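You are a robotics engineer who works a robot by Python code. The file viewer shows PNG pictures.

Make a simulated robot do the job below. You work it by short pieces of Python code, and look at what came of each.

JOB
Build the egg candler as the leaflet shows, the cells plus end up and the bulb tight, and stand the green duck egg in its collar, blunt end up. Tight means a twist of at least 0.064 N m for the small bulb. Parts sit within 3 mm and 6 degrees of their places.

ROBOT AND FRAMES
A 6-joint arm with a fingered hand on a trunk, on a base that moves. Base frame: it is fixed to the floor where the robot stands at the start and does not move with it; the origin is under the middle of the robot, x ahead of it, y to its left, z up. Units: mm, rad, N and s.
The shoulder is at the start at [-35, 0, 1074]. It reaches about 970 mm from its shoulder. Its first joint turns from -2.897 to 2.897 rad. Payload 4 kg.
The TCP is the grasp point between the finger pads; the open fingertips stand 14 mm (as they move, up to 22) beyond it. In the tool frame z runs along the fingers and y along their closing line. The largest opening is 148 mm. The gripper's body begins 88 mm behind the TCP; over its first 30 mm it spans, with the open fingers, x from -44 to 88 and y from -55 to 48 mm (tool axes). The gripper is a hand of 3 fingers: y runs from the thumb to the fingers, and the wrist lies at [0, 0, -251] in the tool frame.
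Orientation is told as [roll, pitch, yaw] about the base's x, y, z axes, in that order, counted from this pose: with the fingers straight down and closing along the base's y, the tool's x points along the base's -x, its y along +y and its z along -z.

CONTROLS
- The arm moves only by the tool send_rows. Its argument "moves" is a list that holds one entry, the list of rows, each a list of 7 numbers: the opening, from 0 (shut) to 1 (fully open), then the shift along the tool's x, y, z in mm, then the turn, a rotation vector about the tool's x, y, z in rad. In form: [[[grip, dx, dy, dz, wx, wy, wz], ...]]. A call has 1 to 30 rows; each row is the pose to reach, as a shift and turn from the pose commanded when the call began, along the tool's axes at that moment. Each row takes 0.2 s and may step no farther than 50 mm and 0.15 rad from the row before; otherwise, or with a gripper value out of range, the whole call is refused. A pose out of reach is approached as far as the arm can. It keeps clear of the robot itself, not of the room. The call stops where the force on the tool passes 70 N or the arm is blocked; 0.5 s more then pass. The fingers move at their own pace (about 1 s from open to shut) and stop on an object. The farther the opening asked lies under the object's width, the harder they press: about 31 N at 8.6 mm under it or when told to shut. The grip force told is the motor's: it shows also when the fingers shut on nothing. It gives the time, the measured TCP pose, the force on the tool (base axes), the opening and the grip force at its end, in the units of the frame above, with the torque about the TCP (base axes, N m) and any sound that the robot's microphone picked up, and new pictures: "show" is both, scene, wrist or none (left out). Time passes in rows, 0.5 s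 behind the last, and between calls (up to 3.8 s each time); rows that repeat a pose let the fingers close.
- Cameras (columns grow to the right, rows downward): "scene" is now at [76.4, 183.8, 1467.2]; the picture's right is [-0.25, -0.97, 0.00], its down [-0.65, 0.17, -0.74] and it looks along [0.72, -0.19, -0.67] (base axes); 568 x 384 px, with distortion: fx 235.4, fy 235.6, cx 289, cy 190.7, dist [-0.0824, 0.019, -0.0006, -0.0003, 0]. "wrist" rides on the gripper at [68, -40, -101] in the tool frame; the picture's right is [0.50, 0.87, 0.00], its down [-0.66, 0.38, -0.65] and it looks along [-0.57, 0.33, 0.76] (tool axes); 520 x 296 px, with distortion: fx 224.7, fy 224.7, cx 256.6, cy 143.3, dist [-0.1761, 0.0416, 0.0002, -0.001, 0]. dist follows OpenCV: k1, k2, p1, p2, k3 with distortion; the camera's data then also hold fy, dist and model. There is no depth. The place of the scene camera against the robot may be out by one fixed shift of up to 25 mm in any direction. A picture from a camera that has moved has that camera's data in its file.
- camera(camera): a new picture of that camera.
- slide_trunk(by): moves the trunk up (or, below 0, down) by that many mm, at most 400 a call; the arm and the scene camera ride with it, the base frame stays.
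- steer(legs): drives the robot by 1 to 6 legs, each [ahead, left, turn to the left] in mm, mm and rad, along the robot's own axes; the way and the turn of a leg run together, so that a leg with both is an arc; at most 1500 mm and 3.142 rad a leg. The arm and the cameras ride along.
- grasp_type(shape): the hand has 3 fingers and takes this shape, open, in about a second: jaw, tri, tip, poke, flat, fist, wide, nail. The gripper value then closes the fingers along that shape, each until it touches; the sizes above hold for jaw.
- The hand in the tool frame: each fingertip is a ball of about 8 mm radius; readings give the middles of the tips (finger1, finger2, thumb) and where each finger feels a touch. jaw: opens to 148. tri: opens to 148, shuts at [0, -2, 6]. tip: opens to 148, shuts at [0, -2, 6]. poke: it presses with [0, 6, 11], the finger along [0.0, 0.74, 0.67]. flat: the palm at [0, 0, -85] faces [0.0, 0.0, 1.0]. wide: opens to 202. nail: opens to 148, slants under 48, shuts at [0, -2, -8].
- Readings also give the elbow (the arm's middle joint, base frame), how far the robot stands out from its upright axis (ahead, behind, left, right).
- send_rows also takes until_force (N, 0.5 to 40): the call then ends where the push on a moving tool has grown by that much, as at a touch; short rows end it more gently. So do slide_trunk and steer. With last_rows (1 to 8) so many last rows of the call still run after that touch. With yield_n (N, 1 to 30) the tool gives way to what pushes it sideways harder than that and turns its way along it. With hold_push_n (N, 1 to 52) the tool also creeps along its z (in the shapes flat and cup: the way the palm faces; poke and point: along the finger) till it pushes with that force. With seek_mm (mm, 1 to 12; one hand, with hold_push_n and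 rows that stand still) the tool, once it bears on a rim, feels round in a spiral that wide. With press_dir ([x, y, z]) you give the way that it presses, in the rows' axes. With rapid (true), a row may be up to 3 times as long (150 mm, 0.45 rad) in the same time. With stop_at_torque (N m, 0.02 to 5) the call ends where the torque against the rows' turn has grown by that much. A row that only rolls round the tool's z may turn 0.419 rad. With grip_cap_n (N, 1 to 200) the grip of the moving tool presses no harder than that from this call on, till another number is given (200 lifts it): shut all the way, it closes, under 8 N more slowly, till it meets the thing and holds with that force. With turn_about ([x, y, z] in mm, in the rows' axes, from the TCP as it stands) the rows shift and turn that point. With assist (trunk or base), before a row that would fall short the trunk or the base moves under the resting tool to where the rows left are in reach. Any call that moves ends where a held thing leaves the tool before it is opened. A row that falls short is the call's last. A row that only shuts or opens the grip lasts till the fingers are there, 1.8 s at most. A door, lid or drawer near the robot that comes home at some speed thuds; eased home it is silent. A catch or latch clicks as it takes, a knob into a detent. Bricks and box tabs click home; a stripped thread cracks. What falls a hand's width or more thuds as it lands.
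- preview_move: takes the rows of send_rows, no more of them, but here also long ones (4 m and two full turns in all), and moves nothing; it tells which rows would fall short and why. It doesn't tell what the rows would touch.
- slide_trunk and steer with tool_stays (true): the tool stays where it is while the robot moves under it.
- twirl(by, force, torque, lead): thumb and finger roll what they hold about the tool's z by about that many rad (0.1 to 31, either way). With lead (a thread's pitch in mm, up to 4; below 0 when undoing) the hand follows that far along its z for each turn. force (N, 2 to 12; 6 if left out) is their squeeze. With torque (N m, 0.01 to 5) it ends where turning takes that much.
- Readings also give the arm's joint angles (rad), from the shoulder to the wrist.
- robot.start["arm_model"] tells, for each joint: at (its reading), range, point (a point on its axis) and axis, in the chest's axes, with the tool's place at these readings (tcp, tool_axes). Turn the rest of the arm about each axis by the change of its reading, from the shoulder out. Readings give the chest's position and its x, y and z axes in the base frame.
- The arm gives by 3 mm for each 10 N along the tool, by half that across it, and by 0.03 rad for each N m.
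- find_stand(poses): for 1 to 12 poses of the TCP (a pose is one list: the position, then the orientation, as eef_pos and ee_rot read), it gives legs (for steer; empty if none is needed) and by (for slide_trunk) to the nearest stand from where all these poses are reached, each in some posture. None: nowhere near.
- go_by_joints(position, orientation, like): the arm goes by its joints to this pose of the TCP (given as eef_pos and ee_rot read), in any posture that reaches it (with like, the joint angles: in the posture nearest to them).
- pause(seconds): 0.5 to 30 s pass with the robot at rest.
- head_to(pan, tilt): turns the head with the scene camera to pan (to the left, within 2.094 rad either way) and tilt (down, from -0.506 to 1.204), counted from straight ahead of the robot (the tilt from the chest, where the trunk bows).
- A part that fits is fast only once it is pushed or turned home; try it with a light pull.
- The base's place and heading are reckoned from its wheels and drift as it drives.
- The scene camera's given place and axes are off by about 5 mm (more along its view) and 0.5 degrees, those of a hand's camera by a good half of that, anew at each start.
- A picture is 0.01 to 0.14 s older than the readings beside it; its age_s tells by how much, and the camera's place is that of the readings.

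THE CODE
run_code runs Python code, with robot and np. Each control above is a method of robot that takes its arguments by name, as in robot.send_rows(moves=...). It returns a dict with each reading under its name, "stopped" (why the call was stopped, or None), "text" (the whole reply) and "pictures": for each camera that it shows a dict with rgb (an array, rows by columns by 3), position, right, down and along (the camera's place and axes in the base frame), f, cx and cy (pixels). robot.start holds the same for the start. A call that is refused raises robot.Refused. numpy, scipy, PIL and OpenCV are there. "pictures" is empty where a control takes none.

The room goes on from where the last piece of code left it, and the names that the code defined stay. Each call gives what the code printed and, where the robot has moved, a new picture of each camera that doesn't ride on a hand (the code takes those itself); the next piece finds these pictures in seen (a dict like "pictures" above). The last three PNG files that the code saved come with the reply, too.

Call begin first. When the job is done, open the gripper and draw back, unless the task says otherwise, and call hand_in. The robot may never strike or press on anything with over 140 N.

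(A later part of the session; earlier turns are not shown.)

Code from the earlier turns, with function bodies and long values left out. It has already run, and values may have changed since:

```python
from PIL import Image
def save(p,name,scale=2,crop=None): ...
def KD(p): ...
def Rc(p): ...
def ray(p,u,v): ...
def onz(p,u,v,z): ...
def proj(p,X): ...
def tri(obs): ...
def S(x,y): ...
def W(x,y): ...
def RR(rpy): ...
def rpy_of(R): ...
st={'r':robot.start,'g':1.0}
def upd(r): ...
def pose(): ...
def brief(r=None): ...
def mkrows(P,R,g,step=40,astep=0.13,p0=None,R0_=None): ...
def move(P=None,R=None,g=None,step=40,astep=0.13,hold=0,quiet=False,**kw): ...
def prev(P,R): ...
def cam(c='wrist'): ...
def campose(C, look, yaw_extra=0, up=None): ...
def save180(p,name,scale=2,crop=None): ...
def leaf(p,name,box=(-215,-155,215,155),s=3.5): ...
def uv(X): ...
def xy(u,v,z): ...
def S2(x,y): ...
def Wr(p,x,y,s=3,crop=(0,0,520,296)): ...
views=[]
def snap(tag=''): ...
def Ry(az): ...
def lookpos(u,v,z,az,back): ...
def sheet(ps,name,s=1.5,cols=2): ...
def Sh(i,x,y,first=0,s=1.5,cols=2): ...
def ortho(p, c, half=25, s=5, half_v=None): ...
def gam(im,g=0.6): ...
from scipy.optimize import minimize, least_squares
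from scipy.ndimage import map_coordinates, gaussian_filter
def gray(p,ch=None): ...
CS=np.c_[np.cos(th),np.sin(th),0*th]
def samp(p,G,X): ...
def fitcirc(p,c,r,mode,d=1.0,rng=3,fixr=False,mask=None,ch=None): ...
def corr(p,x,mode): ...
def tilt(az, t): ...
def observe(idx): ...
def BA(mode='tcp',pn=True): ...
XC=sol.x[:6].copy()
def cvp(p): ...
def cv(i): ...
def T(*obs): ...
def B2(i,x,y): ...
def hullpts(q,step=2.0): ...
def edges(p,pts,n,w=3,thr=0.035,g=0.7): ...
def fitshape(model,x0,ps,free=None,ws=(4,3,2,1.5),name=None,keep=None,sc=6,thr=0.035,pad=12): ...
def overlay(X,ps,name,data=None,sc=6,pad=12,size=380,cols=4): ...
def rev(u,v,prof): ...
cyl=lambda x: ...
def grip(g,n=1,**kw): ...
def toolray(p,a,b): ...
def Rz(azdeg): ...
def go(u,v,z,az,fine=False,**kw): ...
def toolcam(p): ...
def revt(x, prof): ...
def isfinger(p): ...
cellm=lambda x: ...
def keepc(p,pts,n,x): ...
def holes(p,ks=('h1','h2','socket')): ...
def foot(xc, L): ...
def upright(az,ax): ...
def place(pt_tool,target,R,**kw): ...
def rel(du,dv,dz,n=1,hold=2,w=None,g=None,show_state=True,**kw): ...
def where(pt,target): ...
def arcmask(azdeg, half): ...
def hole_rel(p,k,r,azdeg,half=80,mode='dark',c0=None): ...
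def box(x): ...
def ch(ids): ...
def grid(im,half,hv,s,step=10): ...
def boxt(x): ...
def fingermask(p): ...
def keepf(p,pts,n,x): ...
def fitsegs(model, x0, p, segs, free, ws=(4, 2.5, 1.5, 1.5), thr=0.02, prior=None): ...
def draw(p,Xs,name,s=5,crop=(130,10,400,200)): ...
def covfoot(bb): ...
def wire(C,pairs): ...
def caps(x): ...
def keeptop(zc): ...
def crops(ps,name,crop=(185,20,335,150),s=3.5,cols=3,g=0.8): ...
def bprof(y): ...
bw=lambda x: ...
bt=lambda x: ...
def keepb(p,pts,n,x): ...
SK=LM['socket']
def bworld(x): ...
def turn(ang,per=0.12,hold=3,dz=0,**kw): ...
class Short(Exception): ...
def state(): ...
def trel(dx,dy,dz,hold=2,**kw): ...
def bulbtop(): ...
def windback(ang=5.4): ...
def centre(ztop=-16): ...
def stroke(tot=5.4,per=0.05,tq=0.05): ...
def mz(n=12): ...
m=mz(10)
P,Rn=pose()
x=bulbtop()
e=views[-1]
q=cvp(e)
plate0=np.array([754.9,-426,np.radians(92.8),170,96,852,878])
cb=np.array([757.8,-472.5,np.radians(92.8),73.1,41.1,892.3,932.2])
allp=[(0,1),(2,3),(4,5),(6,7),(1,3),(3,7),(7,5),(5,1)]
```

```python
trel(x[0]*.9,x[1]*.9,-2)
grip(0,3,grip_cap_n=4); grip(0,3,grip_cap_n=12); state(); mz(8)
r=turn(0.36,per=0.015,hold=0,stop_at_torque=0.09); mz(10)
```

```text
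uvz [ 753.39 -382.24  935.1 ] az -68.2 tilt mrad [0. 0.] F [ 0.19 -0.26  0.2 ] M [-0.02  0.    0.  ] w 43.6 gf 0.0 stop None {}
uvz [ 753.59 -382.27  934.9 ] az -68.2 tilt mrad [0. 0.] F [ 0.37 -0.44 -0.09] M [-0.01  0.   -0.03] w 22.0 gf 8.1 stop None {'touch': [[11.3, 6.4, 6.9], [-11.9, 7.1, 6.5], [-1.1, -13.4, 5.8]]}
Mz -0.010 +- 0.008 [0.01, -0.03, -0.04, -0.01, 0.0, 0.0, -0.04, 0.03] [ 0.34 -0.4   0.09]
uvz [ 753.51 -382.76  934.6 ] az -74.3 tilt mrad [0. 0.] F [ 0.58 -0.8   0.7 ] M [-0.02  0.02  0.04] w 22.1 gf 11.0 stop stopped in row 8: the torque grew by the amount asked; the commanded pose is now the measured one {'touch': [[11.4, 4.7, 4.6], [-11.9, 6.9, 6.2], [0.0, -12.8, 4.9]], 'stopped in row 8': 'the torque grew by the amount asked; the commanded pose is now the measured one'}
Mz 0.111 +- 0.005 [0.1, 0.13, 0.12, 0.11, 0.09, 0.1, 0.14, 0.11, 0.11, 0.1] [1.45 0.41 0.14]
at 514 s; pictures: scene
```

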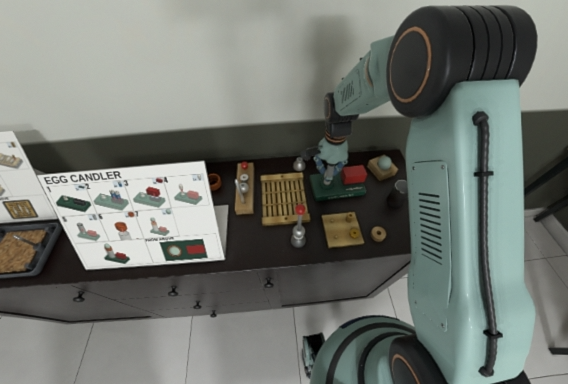

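```python
r=grip(0.33,3); state(); print(r.get('heard')); bulbtop()
rel(0,0,60,n=5)
tube=fitshape(cyl,[673.7,-610.9,27,852,934],ch([0,4,5,6,7,8,39,40,41,42,54,55]),name='a.png',thr=0.02)
for i in (8,39,40,41,42,56,4,7):
    c_,r_,s_=fitcirc(cv(i),xy(tube[0],tube[1],tube[4]),tube[2]-1.3,'ridge',d=0.9); print(i,uv(c_),round(r_,2),round(s_,2))
rows=[]
for z in (878,887):
    rows.append(np.hstack([grid(gam(ortho(cv(i),np.r_[SK[:2],z],35,5.4),0.55),35,35,5.4) for i in (9,5,6,53)]))
Image.fromarray(np.vstack(rows)).save('c.png')
```

```text
uvz [ 753.32 -382.73  934.8 ] az -74.5 tilt mrad [ 1. -2.] F [ 0.38  0.34 -0.07] M [-0.01  0.   -0.01] w 49.6 gf 0.1 stop None {}
None
fit [  0.13   0.05 -16.63   0.     0.  ] med res 0.23 90
bulb top [ 753.37 -382.58  951.43]
uvz [ 753.24 -381.3   995.3 ] az -74.5 tilt mrad [ 1. -2.] F [ 0.25 -0.31  0.15] M [-0.02  0.    0.  ] w 49.6 gf 0.1 stop None {}
fit [ 673.81 -612.05   27.27  851.41  936.67] med res 0.22 1106
8 [ 674.   -611.97  936.67] 26.11 0.67
39 [ 673.67 -611.78  936.67] 26.2 0.61
40 [ 674.14 -612.11  936.67] 26.22 0.49
41 [ 675.03 -613.27  936.67] 26.29 0.37
42 [ 673.36 -612.65  936.67] 26.48 0.34
56 [ 673.67 -611.56  936.67] 26.13 0.64
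4 [ 673.61 -612.43  936.67] 26.49 0.21
7 [ 673.87 -611.92  936.67] 26.07 0.31
at 517 s; pictures: scene, b.png, a.png, c.png
```

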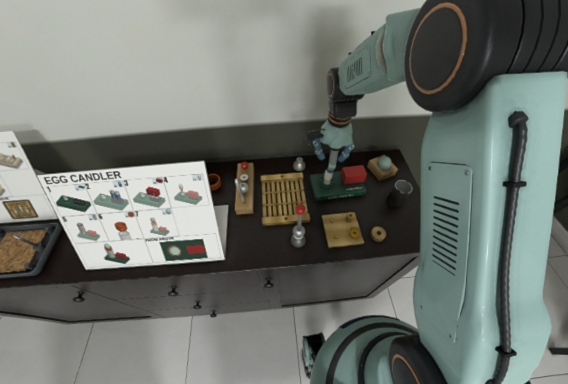

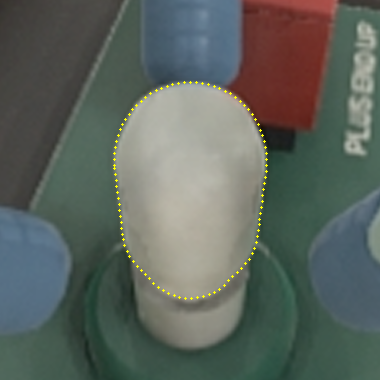

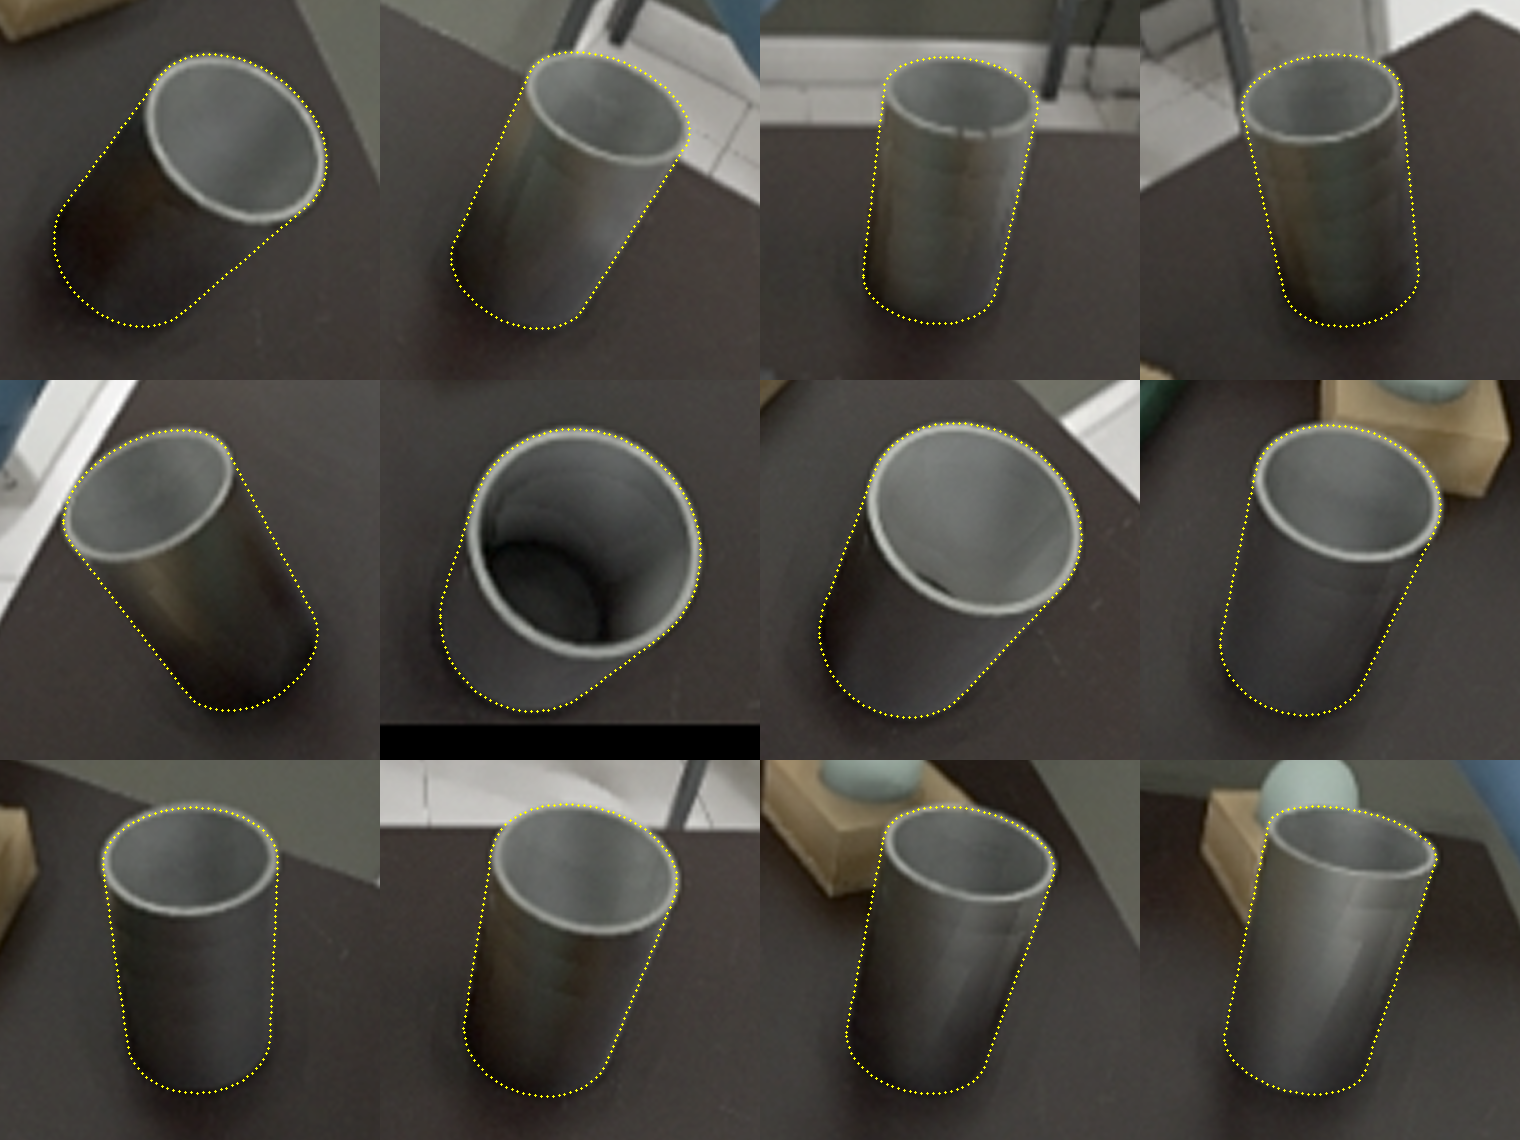

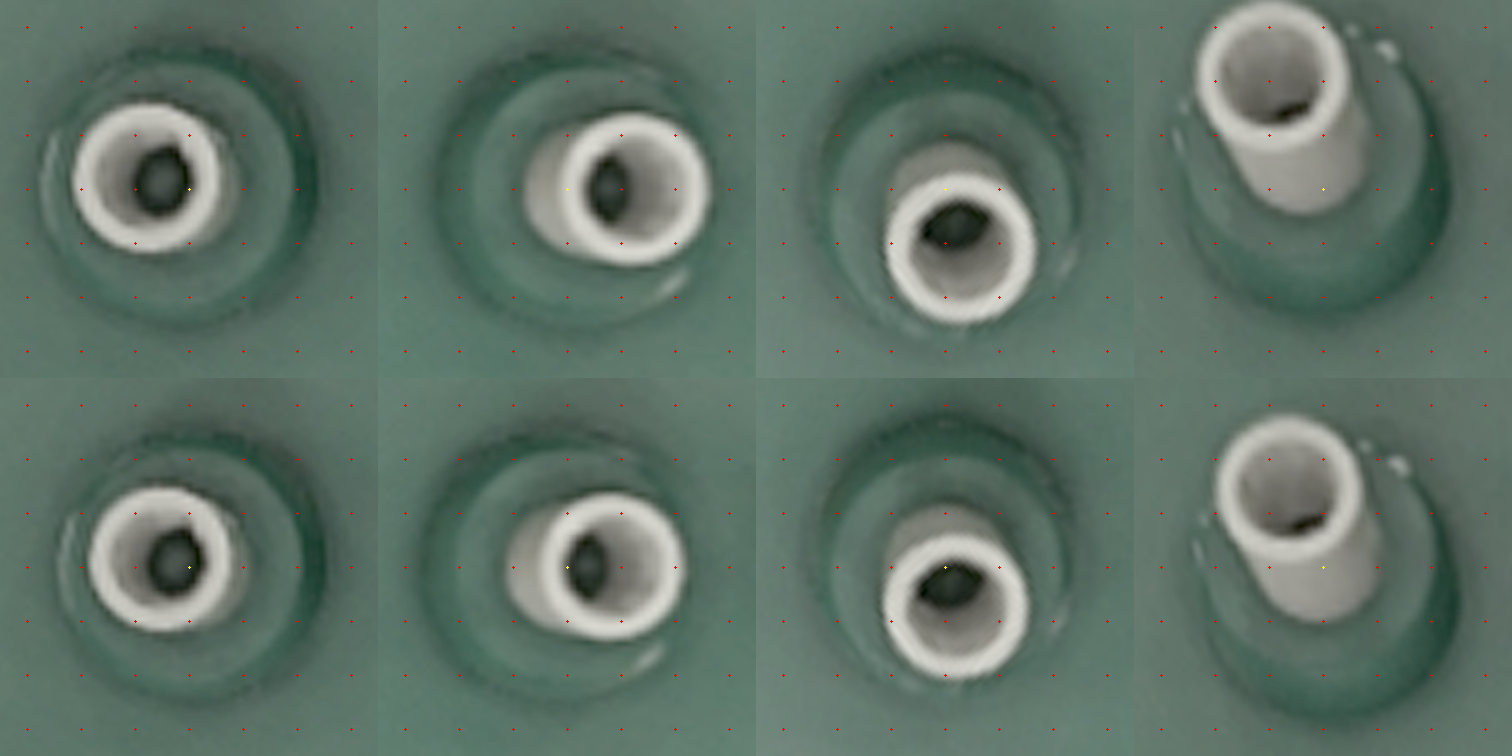

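```python
go(740,-420,1040,-30)
upd(robot.grasp_type(shape='tri')); grip(0.48,2)
go(673.8,-612,1030,0); go(673.8,-612,975,0,step=15)
e0=snap('tube'); c_,r_,s_=fitcirc(cvp(e0),xy(tube[0],tube[1],tube[4]),26.2,'ridge',d=0.9); print(uv(c_),r_,s_)
go(673.8,-612,932,0,step=8,until_force=2.5,fine=True)
a=snap('tube'); c_,r_,s_=fitcirc(corr(a,XC,'tcp'),xy(tube[0],tube[1],tube[4]),26.2,'ridge',d=0.9); print(uv(c_),r_,s_)
save180(a,'a.png',5,(130,10,400,200))
```

```text
uvz [ 740.71 -420.12 1040.3 ] az -29.9 tilt mrad [1. 5.] F [-0.13  0.01  0.08] M [-0.01 -0.02 -0.02] w 49.6 gf 0.0 stop None {}
uvz [ 672.92 -613.6  1031.5 ] az -0.0 tilt mrad [ 4. -5.] F [-0.43 -0.32 -0.08] M [-0.04 -0.   -0.01] w 70.5 gf 0.1 stop None {}
uvz [ 675.46 -612.28  974.2 ] az 0.5 tilt mrad [-6. -6.] F [ 0.44 -0.27 -0.12] M [0.01 0.01 0.  ] w 70.5 gf 0.1 stop None {}
[ 674.53 -611.59  936.67] 26.270656087663536 0.7548313576326913
uvz [ 674.33 -611.09  932.7 ] az 0.2 tilt mrad [-4.  1.] F [-0.35 -0.09 -0.41] M [ 0.03  0.02 -0.04] w 70.5 gf 0.1 stop None {}
[ 674.68 -612.14  936.67] 26.161654061776247 0.7052024614978567
at 529 s; pictures: scene, a.png
```

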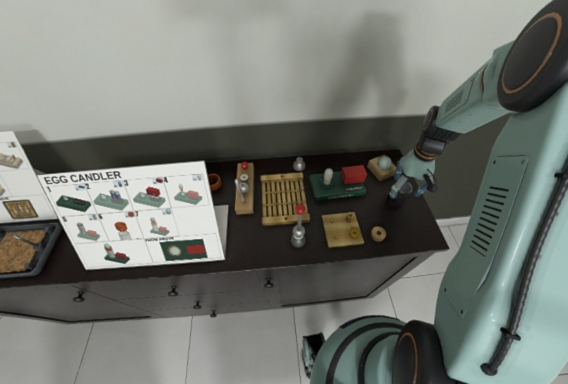

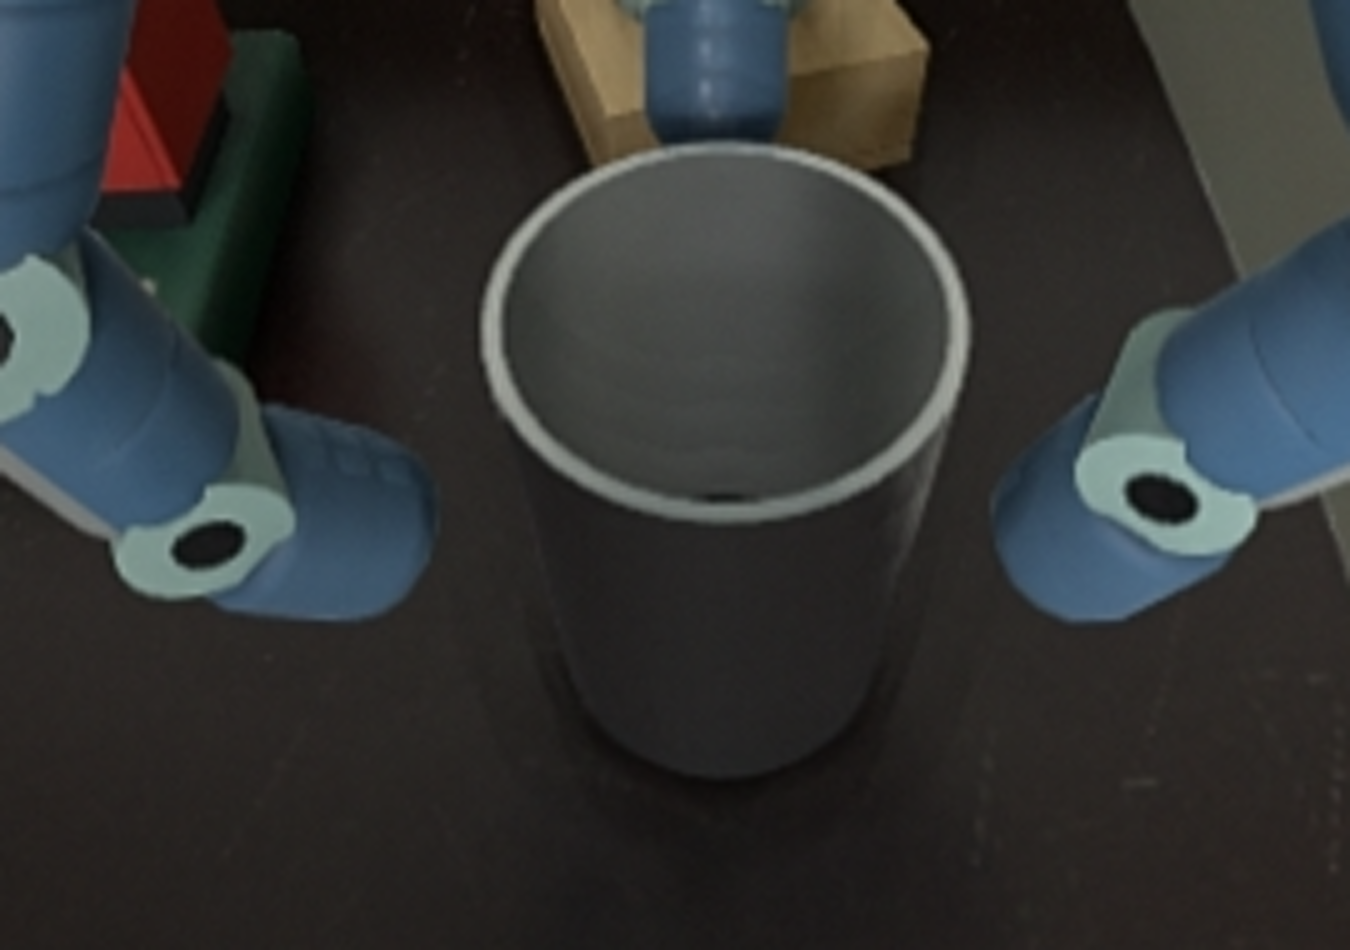

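```python
def ringfit(p,x0,r,free=(0,1,2,3,4),d=0.9,mask=None,ch_=None,mode='ridge'):
    G=gaussian_filter(gray(p,ch_),0.5); x=np.array(x0,float); sc=np.array([1,1,1,.02,.02]); free=list(free)
    def f(y):
        z=x.copy(); z[free]=x[free]+y*sc[free]
        s=lambda rr: samp(p,G,revt(z,[(rr,0)]))
        v=2*s(r)-s(r+2.2*d)-s(r-2.2*d) if mode=='ridge' else (s(r+d)-s(r-d))*(1 if mode=='dark' else -1)
        if mask is not None: v=v[mask]
        return -np.mean(np.sign(v)*np.abs(v)**0.7)
    y=np.zeros(len(free))
    for stp in (1.0,0.3):
        res=minimize(f,y,method='Nelder-Mead',options=dict(initial_simplex=np.vstack([y,y+np.eye(len(y))*stp]),xatol=0.01,fatol=1e-6)); y=res.x
    x[free]+=y*sc[free]; print('ring',x[:3],x[3:5]*1000,round(-res.fun,2)); return x
ra=ringfit(toolcam(a),[0,0,-4,0,0],26.2)
tm=lambda x: revt(x,[(x[5],0),(x[5],x[6])])
ta=fitshape(tm,np.r_[ra[:3],0,0,27.3,85],[toolcam(a)],free=[0,1,5,6],thr=0.015)
r=grip(0,3,grip_cap_n=4); r=grip(0,3,grip_cap_n=12); state()
rel(0,0,12,n=4); go(673.8,-612,1060,0,step=25)
go(753.5,-382.7,1062,0)
d=snap('tubeheld'); rd=ringfit(toolcam(d),ra,26.2)
save180(d,'a.png',5,(130,10,400,200))
```

```text
ring [-0.75 -0.69 -3.97] [-5.64 -3.37] 0.71
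fit [-0.98 -0.65 -3.97  0.    0.   27.3  84.34] med res 0.11 174
uvz [ 674.43 -611.1   932.4 ] az 0.2 tilt mrad [-4.  1.] F [-0.21 -0.04  0.13] M [ 0.01 -0.03 -0.01] w 48.4 gf 12.1 stop None {'touch': [[23.2, 12.8, 5.5], [-25.5, 14.3, 6.0], [-1.0, -25.6, 6.3]]}
uvz [ 673.41 -611.75  945.3 ] az 0.2 tilt mrad [-4.  1.] F [ 0.03  0.1  -0.35] M [-0.01  0.04 -0.02] w 48.4 gf 12.3 stop None {'touch': [[23.6, 12.7, 5.0], [-24.9, 14.0, 6.3], [-1.7, -26.0, 6.5]]}
uvz [ 674.88 -614.01 1059.2 ] az 0.1 tilt mrad [-1.  2.] F [-0.34 -0.15 -0.43] M [-0.02  0.01  0.02] w 48.4 gf 12.2 stop None {'touch': [[22.7, 12.9, 4.8], [-24.7, 14.4, 5.8], [-0.6, -26.6, 6.2]]}
uvz [ 751.57 -380.33 1062.9 ] az 0.1 tilt mrad [-2.  1.] F [ 0.11  0.09 -0.68] M [0.   0.01 0.01] w 48.6 gf 11.9 stop None {'touch': [[23.3, 13.1, 4.9], [-25.3, 14.2, 4.9], [-0.7, -26.1, 6.1]]}
ring [-1.19  1.02 -4.55] [3.98 2.72] 0.54
at 536 s; pictures: scene, a.png
```

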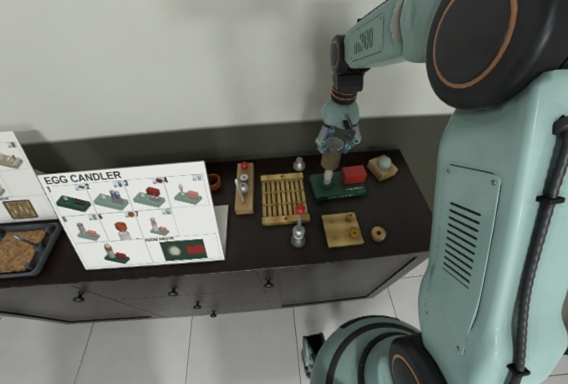

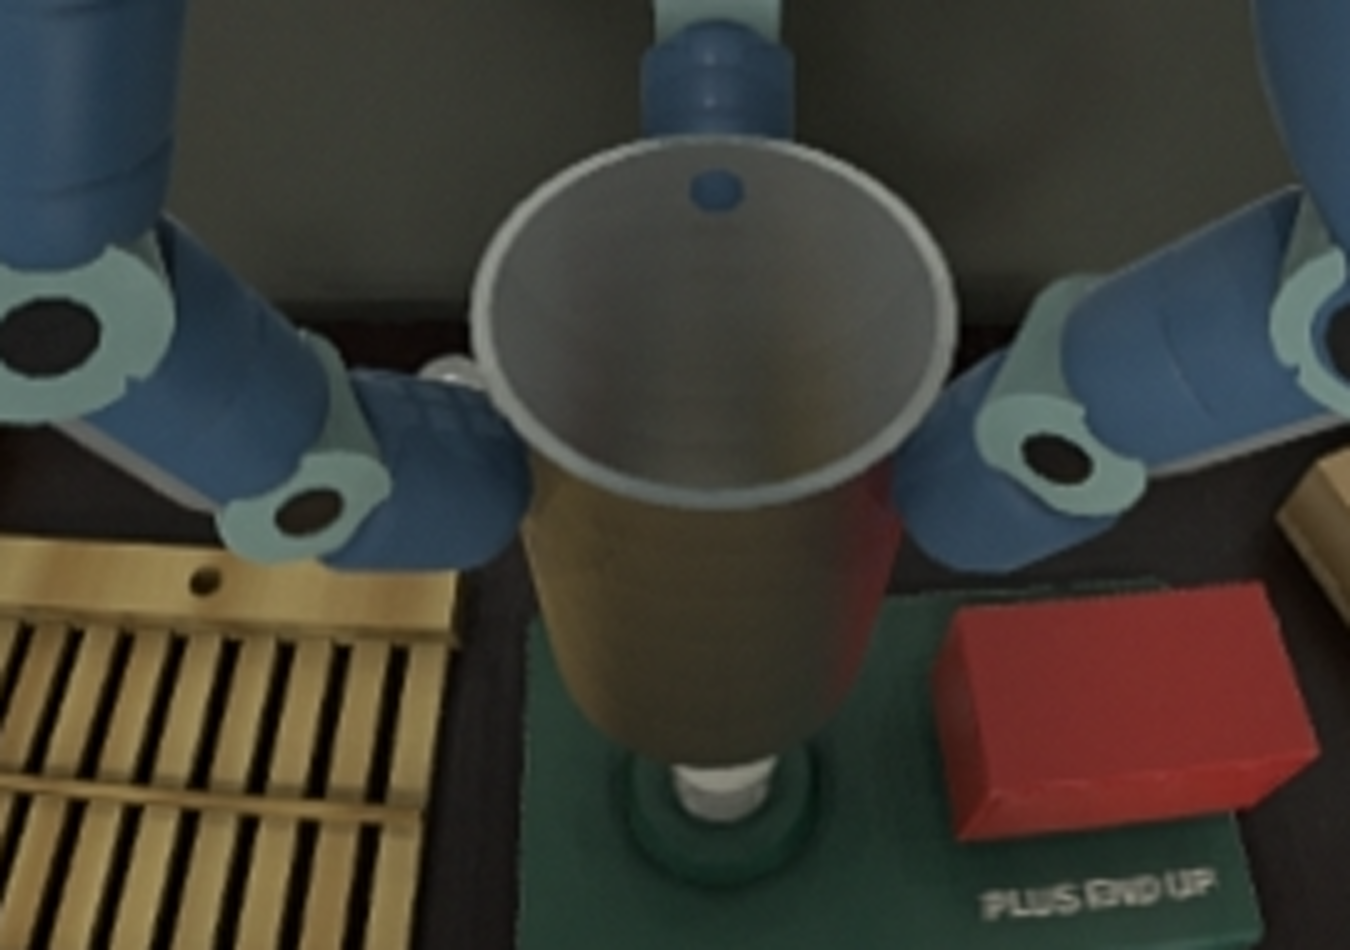

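```python
def keept(p,pts,n,x):
    t=proj(p,[x[:3]])[0]; dy=t[1]-pts[:,1]; return (dy<14)|(dy>50)
td=fitshape(tm,np.r_[rd[:3],0,0,27.3,84.4],[toolcam(d)],free=[0,1,3,4],thr=0.015,keep=keept,ws=(2.5,2,1.5),name='b.png'); print(td[3:5]*1000)
ft,ax=foot(td,84.4); print(ft)
Rt=upright(0,ax); BOSS=np.r_[SK[:2],888.0]
place(ft,BOSS+[0,0,75],Rt,step=8,until_force=2)
er=where(ft,BOSS); rel(-er[0],-er[1],-er[2]+20,n=8,until_force=2); er=where(ft,BOSS)
rel(-er[0],-er[1],-er[2]+6,n=4,until_force=2); er=where(ft,BOSS)
e=snap('tubeheld'); q=corr(e,XC,'tcp')
td=fitshape(tm,td,[toolcam(e)],free=[0,1,3,4],thr=0.015,keep=keept,ws=(2,1.5)); print(foot(td,84.4)[0])
draw(e,[(toolcam(e),tm(td)[::2],(255,255,0)),(q,np.vstack([BOSS+CS*21,BOSS+CS*24.3-[0,0,10]])[::2],(0,255,255))],'a.png',5)
```

```text
fit [-1.12  0.94 -4.55  0.    0.01 27.3  84.4 ] med res 0.08 142
[0.66 9.05]
[-1.06  1.7  79.84]
uvz [ 752.2  -383.36 1042.1 ] az -0.0 tilt mrad [-1. -8.] F [ 0.42 -0.2  -0.83] M [0.   0.01 0.04] w 48.6 gf 12.2 stop None {'touch': [[22.8, 12.3, 4.9], [-24.7, 14.1, 5.5], [-1.2, -26.9, 6.5]]}
   point at [ 753.86 -383.09  962.25] err [ 0.41 -0.37 -0.75]
   err [ 0.41 -0.37 74.25]
uvz [ 753.21 -383.42  989.8 ] az -0.0 tilt mrad [-1. -8.] F [-0.05  0.18 -1.05] M [ 0.    0.01 -0.03] w 48.7 gf 12.3 stop None {'touch': [[22.6, 12.6, 5.0], [-24.7, 14.6, 6.5], [-1.1, -26.7, 5.8]]}
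   err [ 1.42 -0.43 21.95]
uvz [ 750.97 -382.86  972.4 ] az -0.0 tilt mrad [-1. -8.] F [-0.   -0.01 -0.49] M [0.01 0.01 0.  ] w 48.7 gf 12.1 stop None {'touch': [[23.2, 12.8, 4.8], [-25.8, 14.0, 6.1], [-0.3, -25.9, 5.7]]}
   err [-0.82  0.13  4.55]
fit [-1.21  1.29 -4.55  0.01  0.   27.3  84.4 ] med res 0.11 142
[-0.7   1.36 79.84]
at 542 s; pictures: scene, b.png, a.png
```

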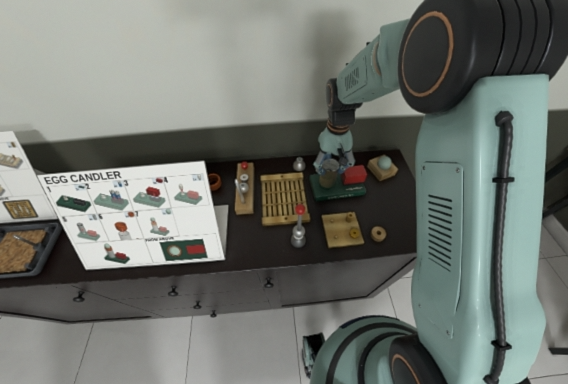

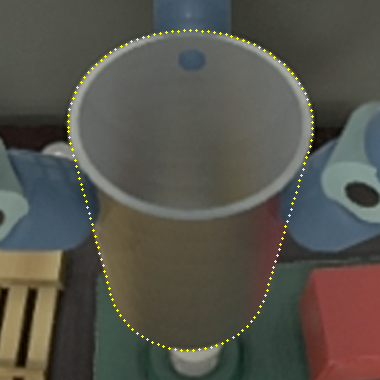

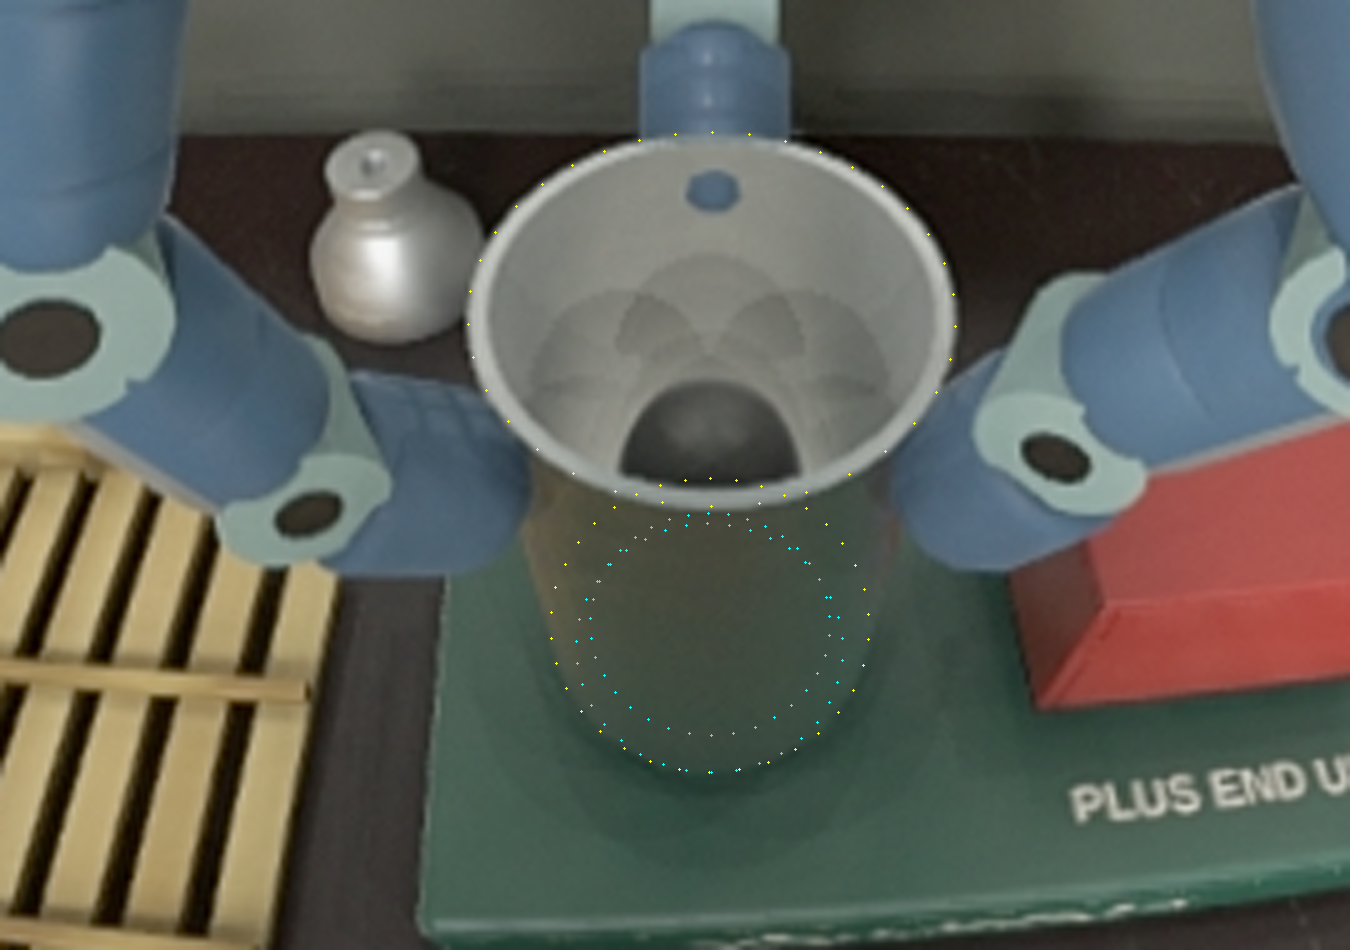

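```python
r=rel(0.9,0,-18,n=18,until_force=3); er=where(ft,BOSS)
e=snap('tubeheld'); q=corr(e,XC,'tcp'); rd=ringfit(toolcam(e),rd,26.2); print('top',uv(e['tcp']+e['R']@rd[:3]))
draw(e,[(toolcam(e),tm(td)[::2],(255,255,0))],'a.png',5)
```

```text
uvz [ 752.6  -382.11  958.1 ] az -0.0 tilt mrad [-0. -4.] F [-0.05 -1.61  1.4 ] M [ 0.03 -0.02  0.03] w 48.6 gf 11.9 stop stopped in row 18: the force on the tool changed by as much as was asked; the commanded pose now lies on the row's line, as far along as the tool got {'touch': [[23.2, 12.5, 6.4], [-24.8, 14.0, 5.2], [-0.8, -25.7, 6.0]], 'stopped in row 18': "the force on the tool changed by as much as was asked; the commanded pose now lies on the row's line, as far along as the tool got"}
   err [ 0.9   1.2  -9.75]
ring [-1.01  1.39 -4.64] [-1.94 -0.11] 0.66
top [ 754.17 -381.39  962.74]
at 546 s; pictures: scene, a.png
```

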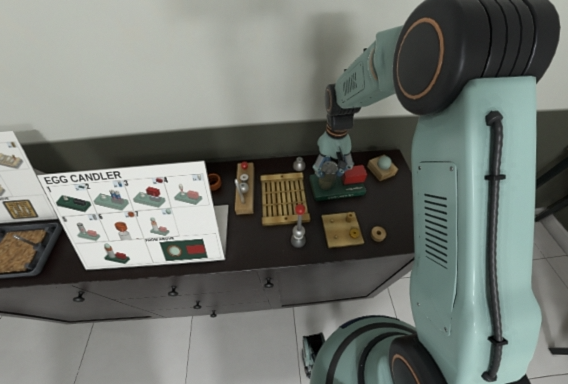

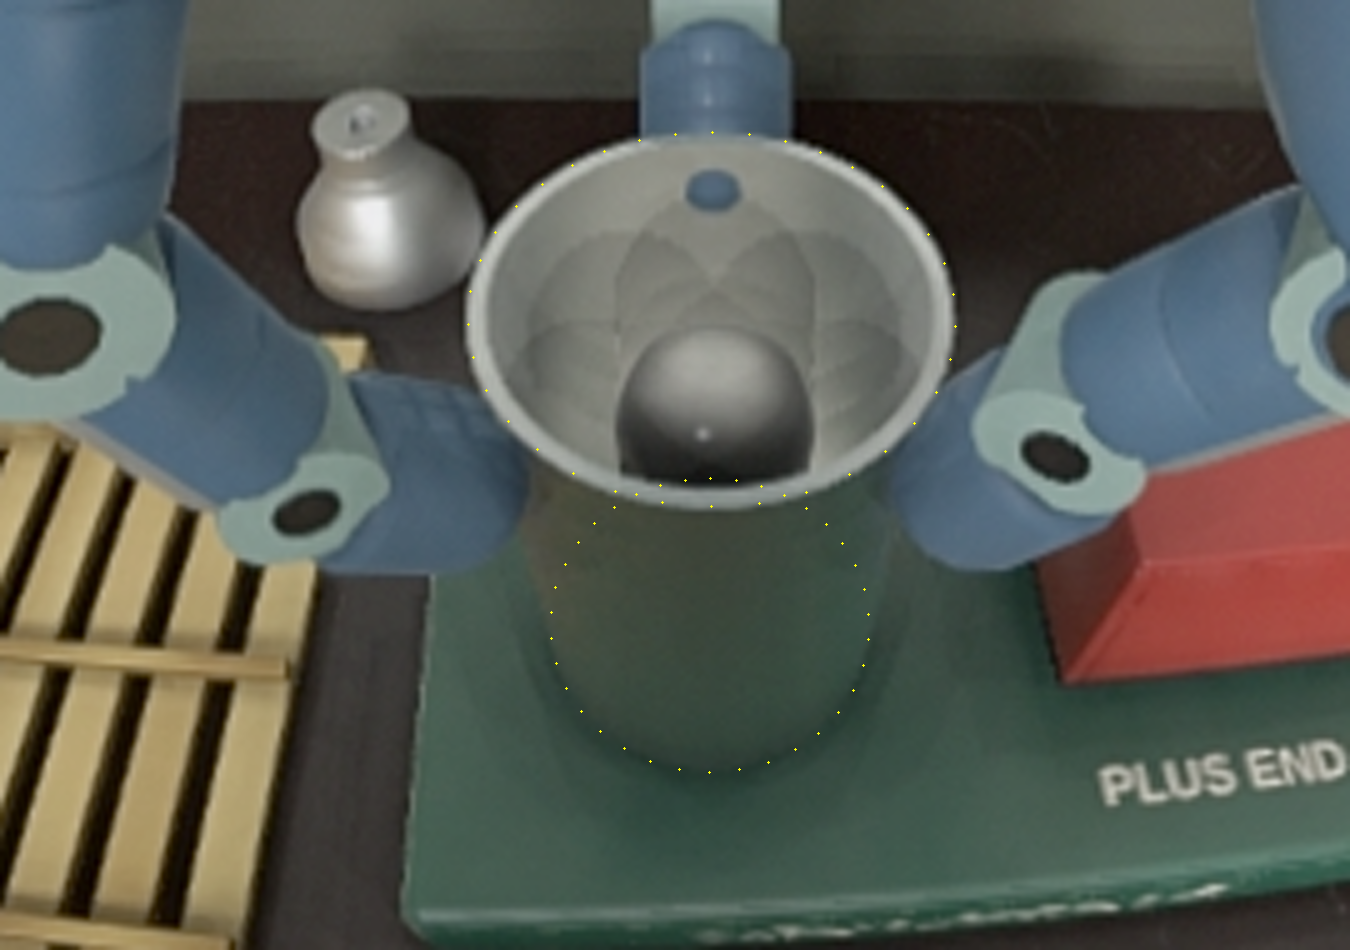

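```python
r=rel(0,-0.5,-4,n=8,until_force=7); where(ft,BOSS)
r=rel(0,0,1.5,n=2)
grip(0.48,3); state()
rel(0,0,40,n=4); e=snap('tubein'); c_,r_,s_=fitcirc(cvp(e),np.r_[SK[:2],962.7],26.2,'ridge',d=0.9); print(uv(c_),r_,s_)
go(740,-400,1050,0); upd(robot.grasp_type(shape='wide')); st['g']=1
n0=len(views); print(n0)
for u,v,z,az,t in [(690,-600,960,0,-0.25),(760,-600,980,0,0),(790,-680,960,70,-0.2),(720,-660,940,30,-0.4)]:
    if z<1000 and len(views)==n0: go(u,v,1040,0)
    R=tilt(np.radians(az),t); tips=xy(u,v,z)+np.array(st['r']['fingertips'])@R.T; print([uv(t_).round(0) for t_ in tips])
    go(u,v,z,R); snap('egg')
sheet(views[n0:n0+4],'a.png')
```

```text
uvz [ 752.07 -382.94  957.6 ] az -0.0 tilt mrad [ 1. -5.] F [ 0.08 -0.35  6.94] M [0.05 0.03 0.  ] w 48.8 gf 11.8 stop None {'touch': [[23.4, 13.6, 5.8], [-25.7, 13.4, 5.2], [-1.2, -26.1, 5.8]]}
   err [  0.51   0.29 -10.24]
uvz [ 752.07 -382.94  957.8 ] az -0.0 tilt mrad [ 1. -5.] F [-0.13 -0.11  5.44] M [0.06 0.01 0.02] w 48.8 gf 11.9 stop None {'touch': [[23.0, 12.8, 5.7], [-25.2, 14.0, 5.0], [-1.0, -25.8, 5.9]]}
uvz [ 752.17 -382.95  957.8 ] az 0.0 tilt mrad [-2. -8.] F [-0.12  0.16  0.68] M [0.   0.01 0.  ] w 71.3 gf 0.1 stop None {}
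uvz [ 752.21 -382.66  995.5 ] az 0.0 tilt mrad [-2. -8.] F [-0.11  0.01  0.6 ] M [0.   0.03 0.  ] w 71.3 gf 0.0 stop None {}
[ 753.85 -381.43  962.7 ] 26.28633026002922 0.6913425309377887
uvz [ 739.73 -400.12 1050.7 ] az 0.1 tilt mrad [2. 3.] F [-0.26  0.22  0.71] M [-0.01  0.04  0.03] w 71.3 gf 0.0 stop None {}
94
uvz [ 688.19 -599.61 1041.5 ] az 0.1 tilt mrad [1. 4.] F [ 0.1  -0.31  0.01] M [ 0.02 -0.02  0.01] w 201.3 gf 0.1 stop None {}
[array([ 634., -505.,  959.]), array([ 793., -600.,  999.]), array([ 634., -695.,  960.])]
uvz [ 689.96 -600.6   959.9 ] az -1.1 tilt mrad [250.  -7.] F [ 0.86 -0.23 -0.26] M [0.   0.02 0.01] w 201.4 gf 0.1 stop None {}
[array([ 706., -505.,  992.]), array([ 870., -600.,  992.]), array([ 705., -695.,  994.])]
uvz [ 761.18 -600.95  979.2 ] az -0.3 tilt mrad [-0. -2.] F [ 0.22 -0.07  0.11] M [ 0.03  0.02 -0.02] w 201.4 gf 0.1 stop None {}
[array([ 682., -700.,  961.]), array([ 826., -581.,  994.]), array([ 860., -765.,  963.])]
uvz [ 790.23 -677.13  957.9 ] az 69.7 tilt mrad [ 62. 187.] F [-0.06 -0.26 -0.27] M [-0.01 -0.01  0.  ] w 201.4 gf 0.0 stop None {}
[array([ 625., -605.,  930.]), array([ 803., -612.,  994.]), array([ 719., -770.,  931.])]
uvz [ 719.93 -660.73  940.8 ] az 28.1 tilt mrad [340. 194.] F [-0.07  0.13  0.01] M [-0.   -0.01 -0.01] w 201.4 gf 0.1 stop None {}
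at 562 s; pictures: scene, a.png
```

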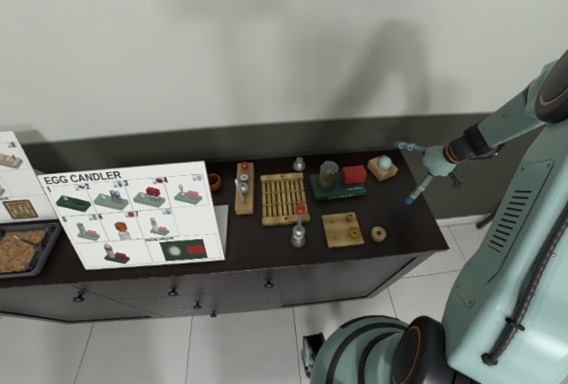

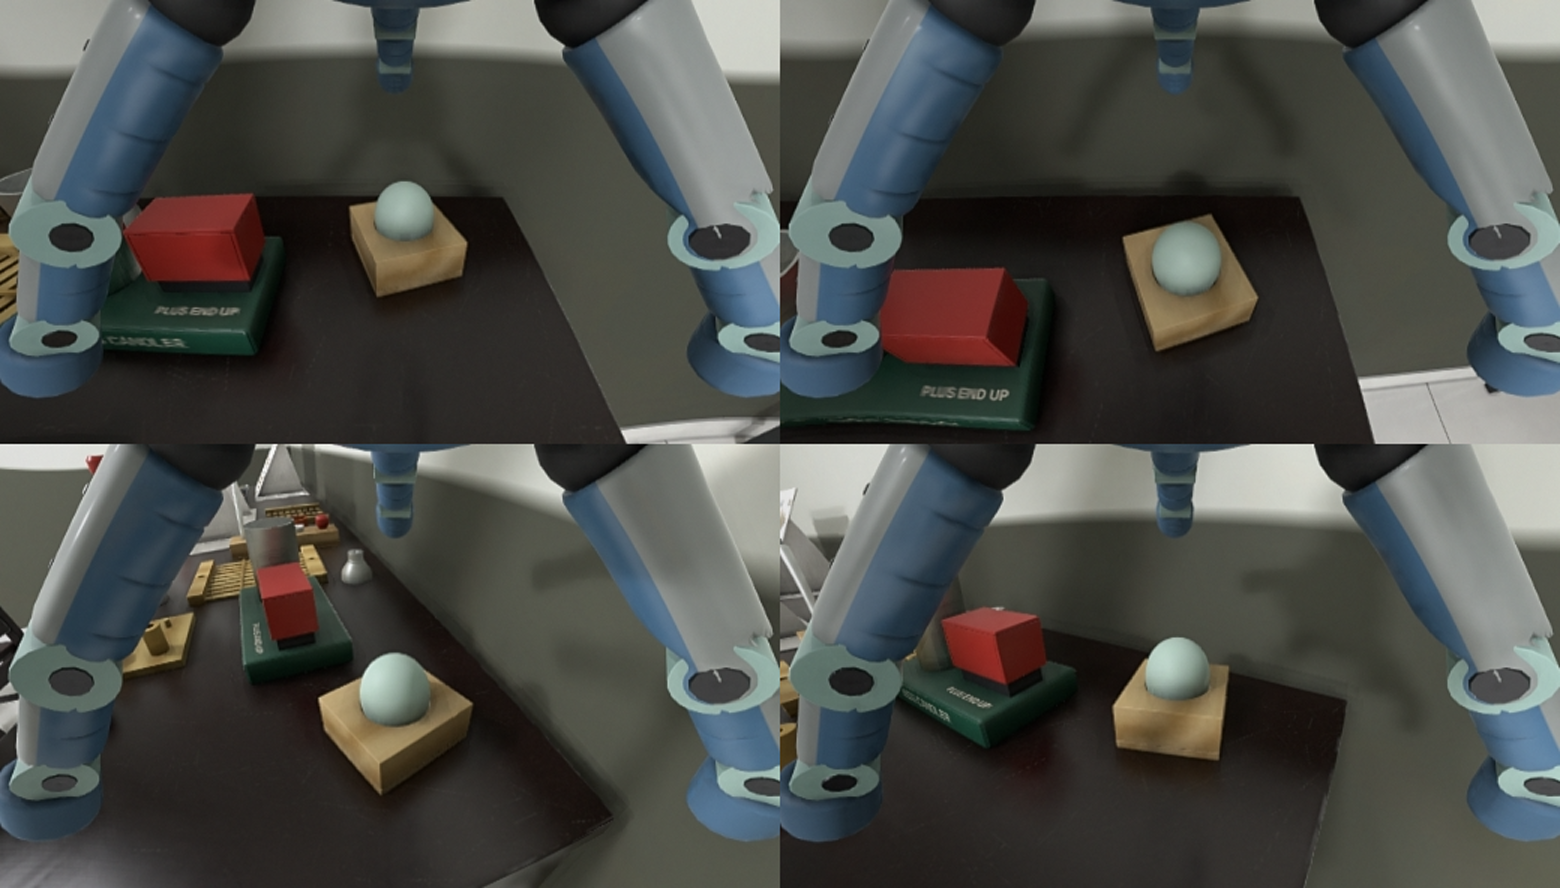

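```python
print(T(Sh(94,404,211,94),Sh(95,1187,256,94),Sh(96,395,688,94),Sh(97,1178,668,94)))
def eggm(x): # u,v,r,ztop,h, exponent
    t=np.linspace(0,np.pi/2+0.5,20)
    return rev(x[0],x[1],[(x[2]*np.sin(a_)+1e-3,x[3]-x[4]*(1-np.cos(a_))) for a_ in t])
ids=[94,95,96,97,39,42,38,6]
def keepe(p,pts,n,x):
    a_=proj(p,[xy(x[0],x[1],x[3]),xy(x[0],x[1],x[3]-x[4])]); d_=a_[0]-a_[1]; d_/=np.linalg.norm(d_); return n@d_>-0.35
egg=fitshape(eggm,[819,-610,22.5,918,28],ch(ids),keep=keepe,name='a.png',pad=16,ws=(5,4,3,2,1.5))
eb=fitshape(box,[819,-610,0.3,70,70,852,886],ch([95,96,38,7]),name='b.png',ws=(6,4,3,2,1.5))
```

```text
(array([ 815.33, -609.57,  897.43]), [0.5, 0.9, 0.9, 1.4])
fit [ 815.42 -609.68   23.61  921.54   28.64] med res 0.26 337
fit [ 820.14 -607.98    0.35   70.93   71.66  851.6   885.1 ] med res 0.32 345
at 562 s; pictures: a.png, b.png
```

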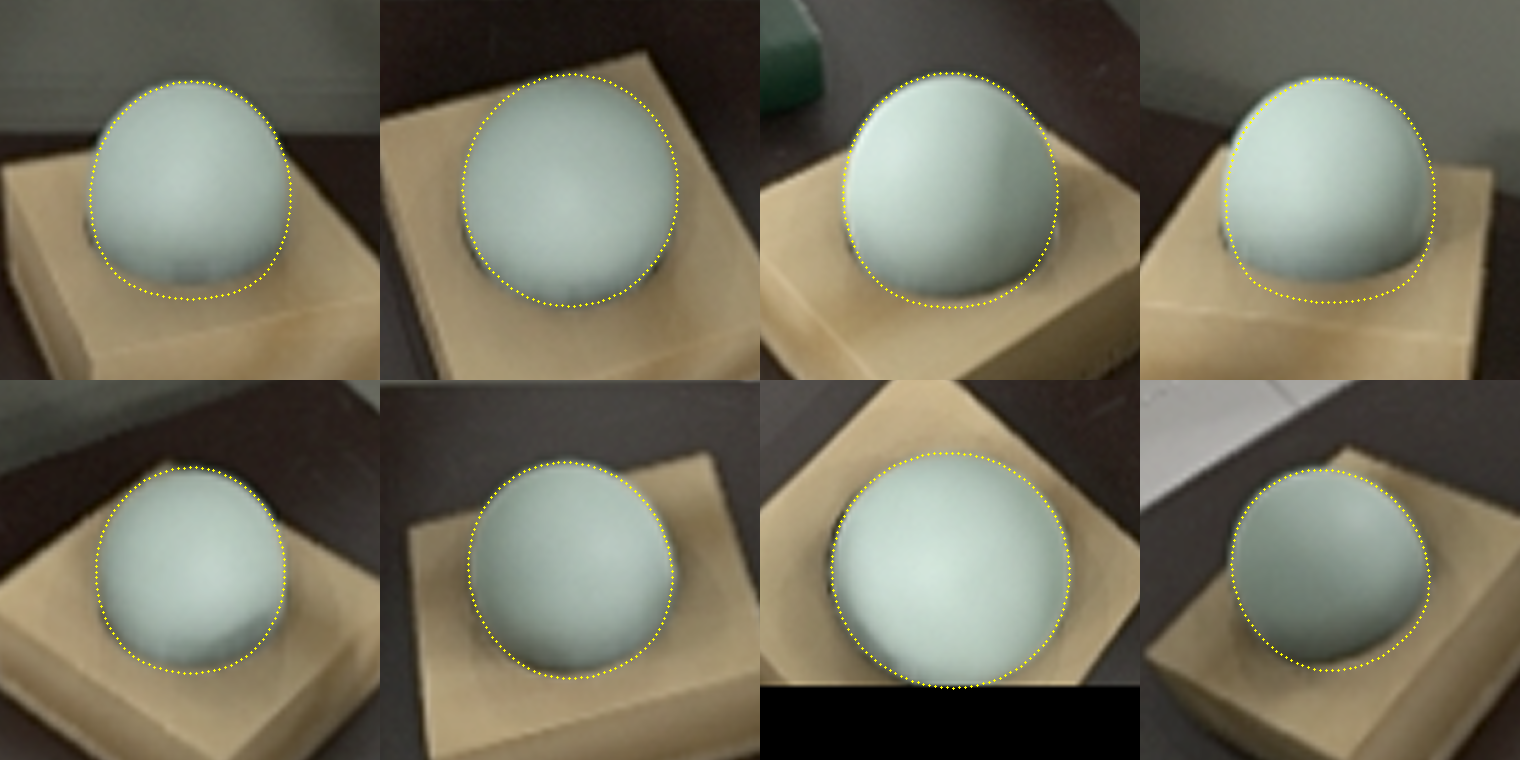

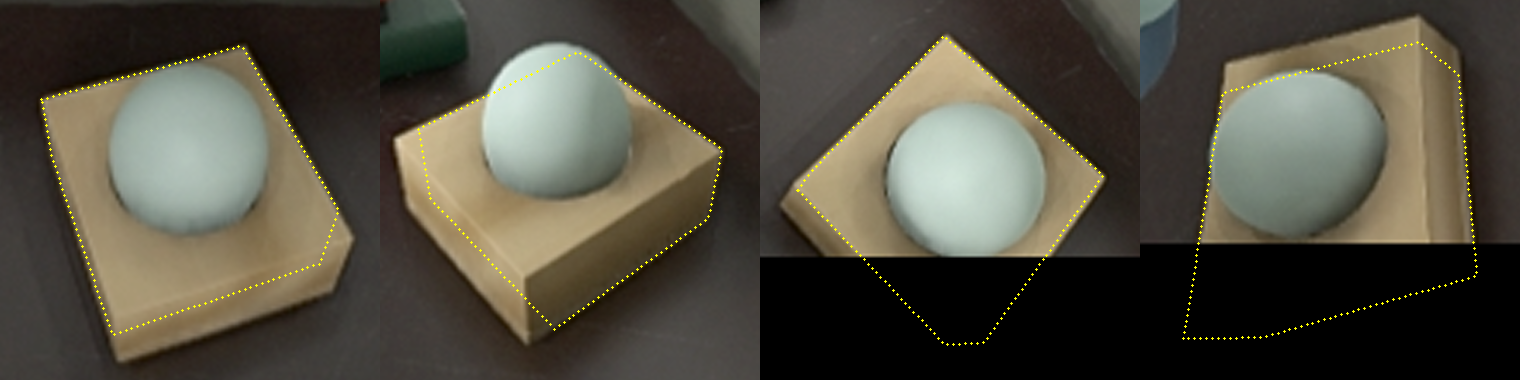

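```python
go(700,-640,1060,20)
upd(robot.grasp_type(shape='tri')); grip(0.5,1)
go(580,-480,1200,30)
r=upd(robot.steer(legs=[[-25,0,0],[0,230,0]])); print(r['robot x, y, heading'],r['stopped'],uv(np.r_[r['robot x, y, heading'][:2],0]))
r=upd(robot.head_to(pan=-0.2,tilt=1.2)); save(r['pictures']['scene'],'a.png',2)
s3=r['pictures']['scene']
```

```text
uvz [ 697.77 -641.43 1059.8 ] az 19.7 tilt mrad [3. 3.] F [-0.42  0.21  0.51] M [-0.03  0.02 -0.02] w 201.4 gf 0.0 stop None {}
uvz [ 581.94 -479.72 1199.7 ] az 30.3 tilt mrad [0. 0.] F [-0.64  0.37  0.24] M [-0.02  0.01 -0.01] w 73.4 gf 0.1 stop None {}
[225.7, -151.8, 0.159] None [ 199.18 -185.23    0.  ]
at 573 s; pictures: scene, a.png
```

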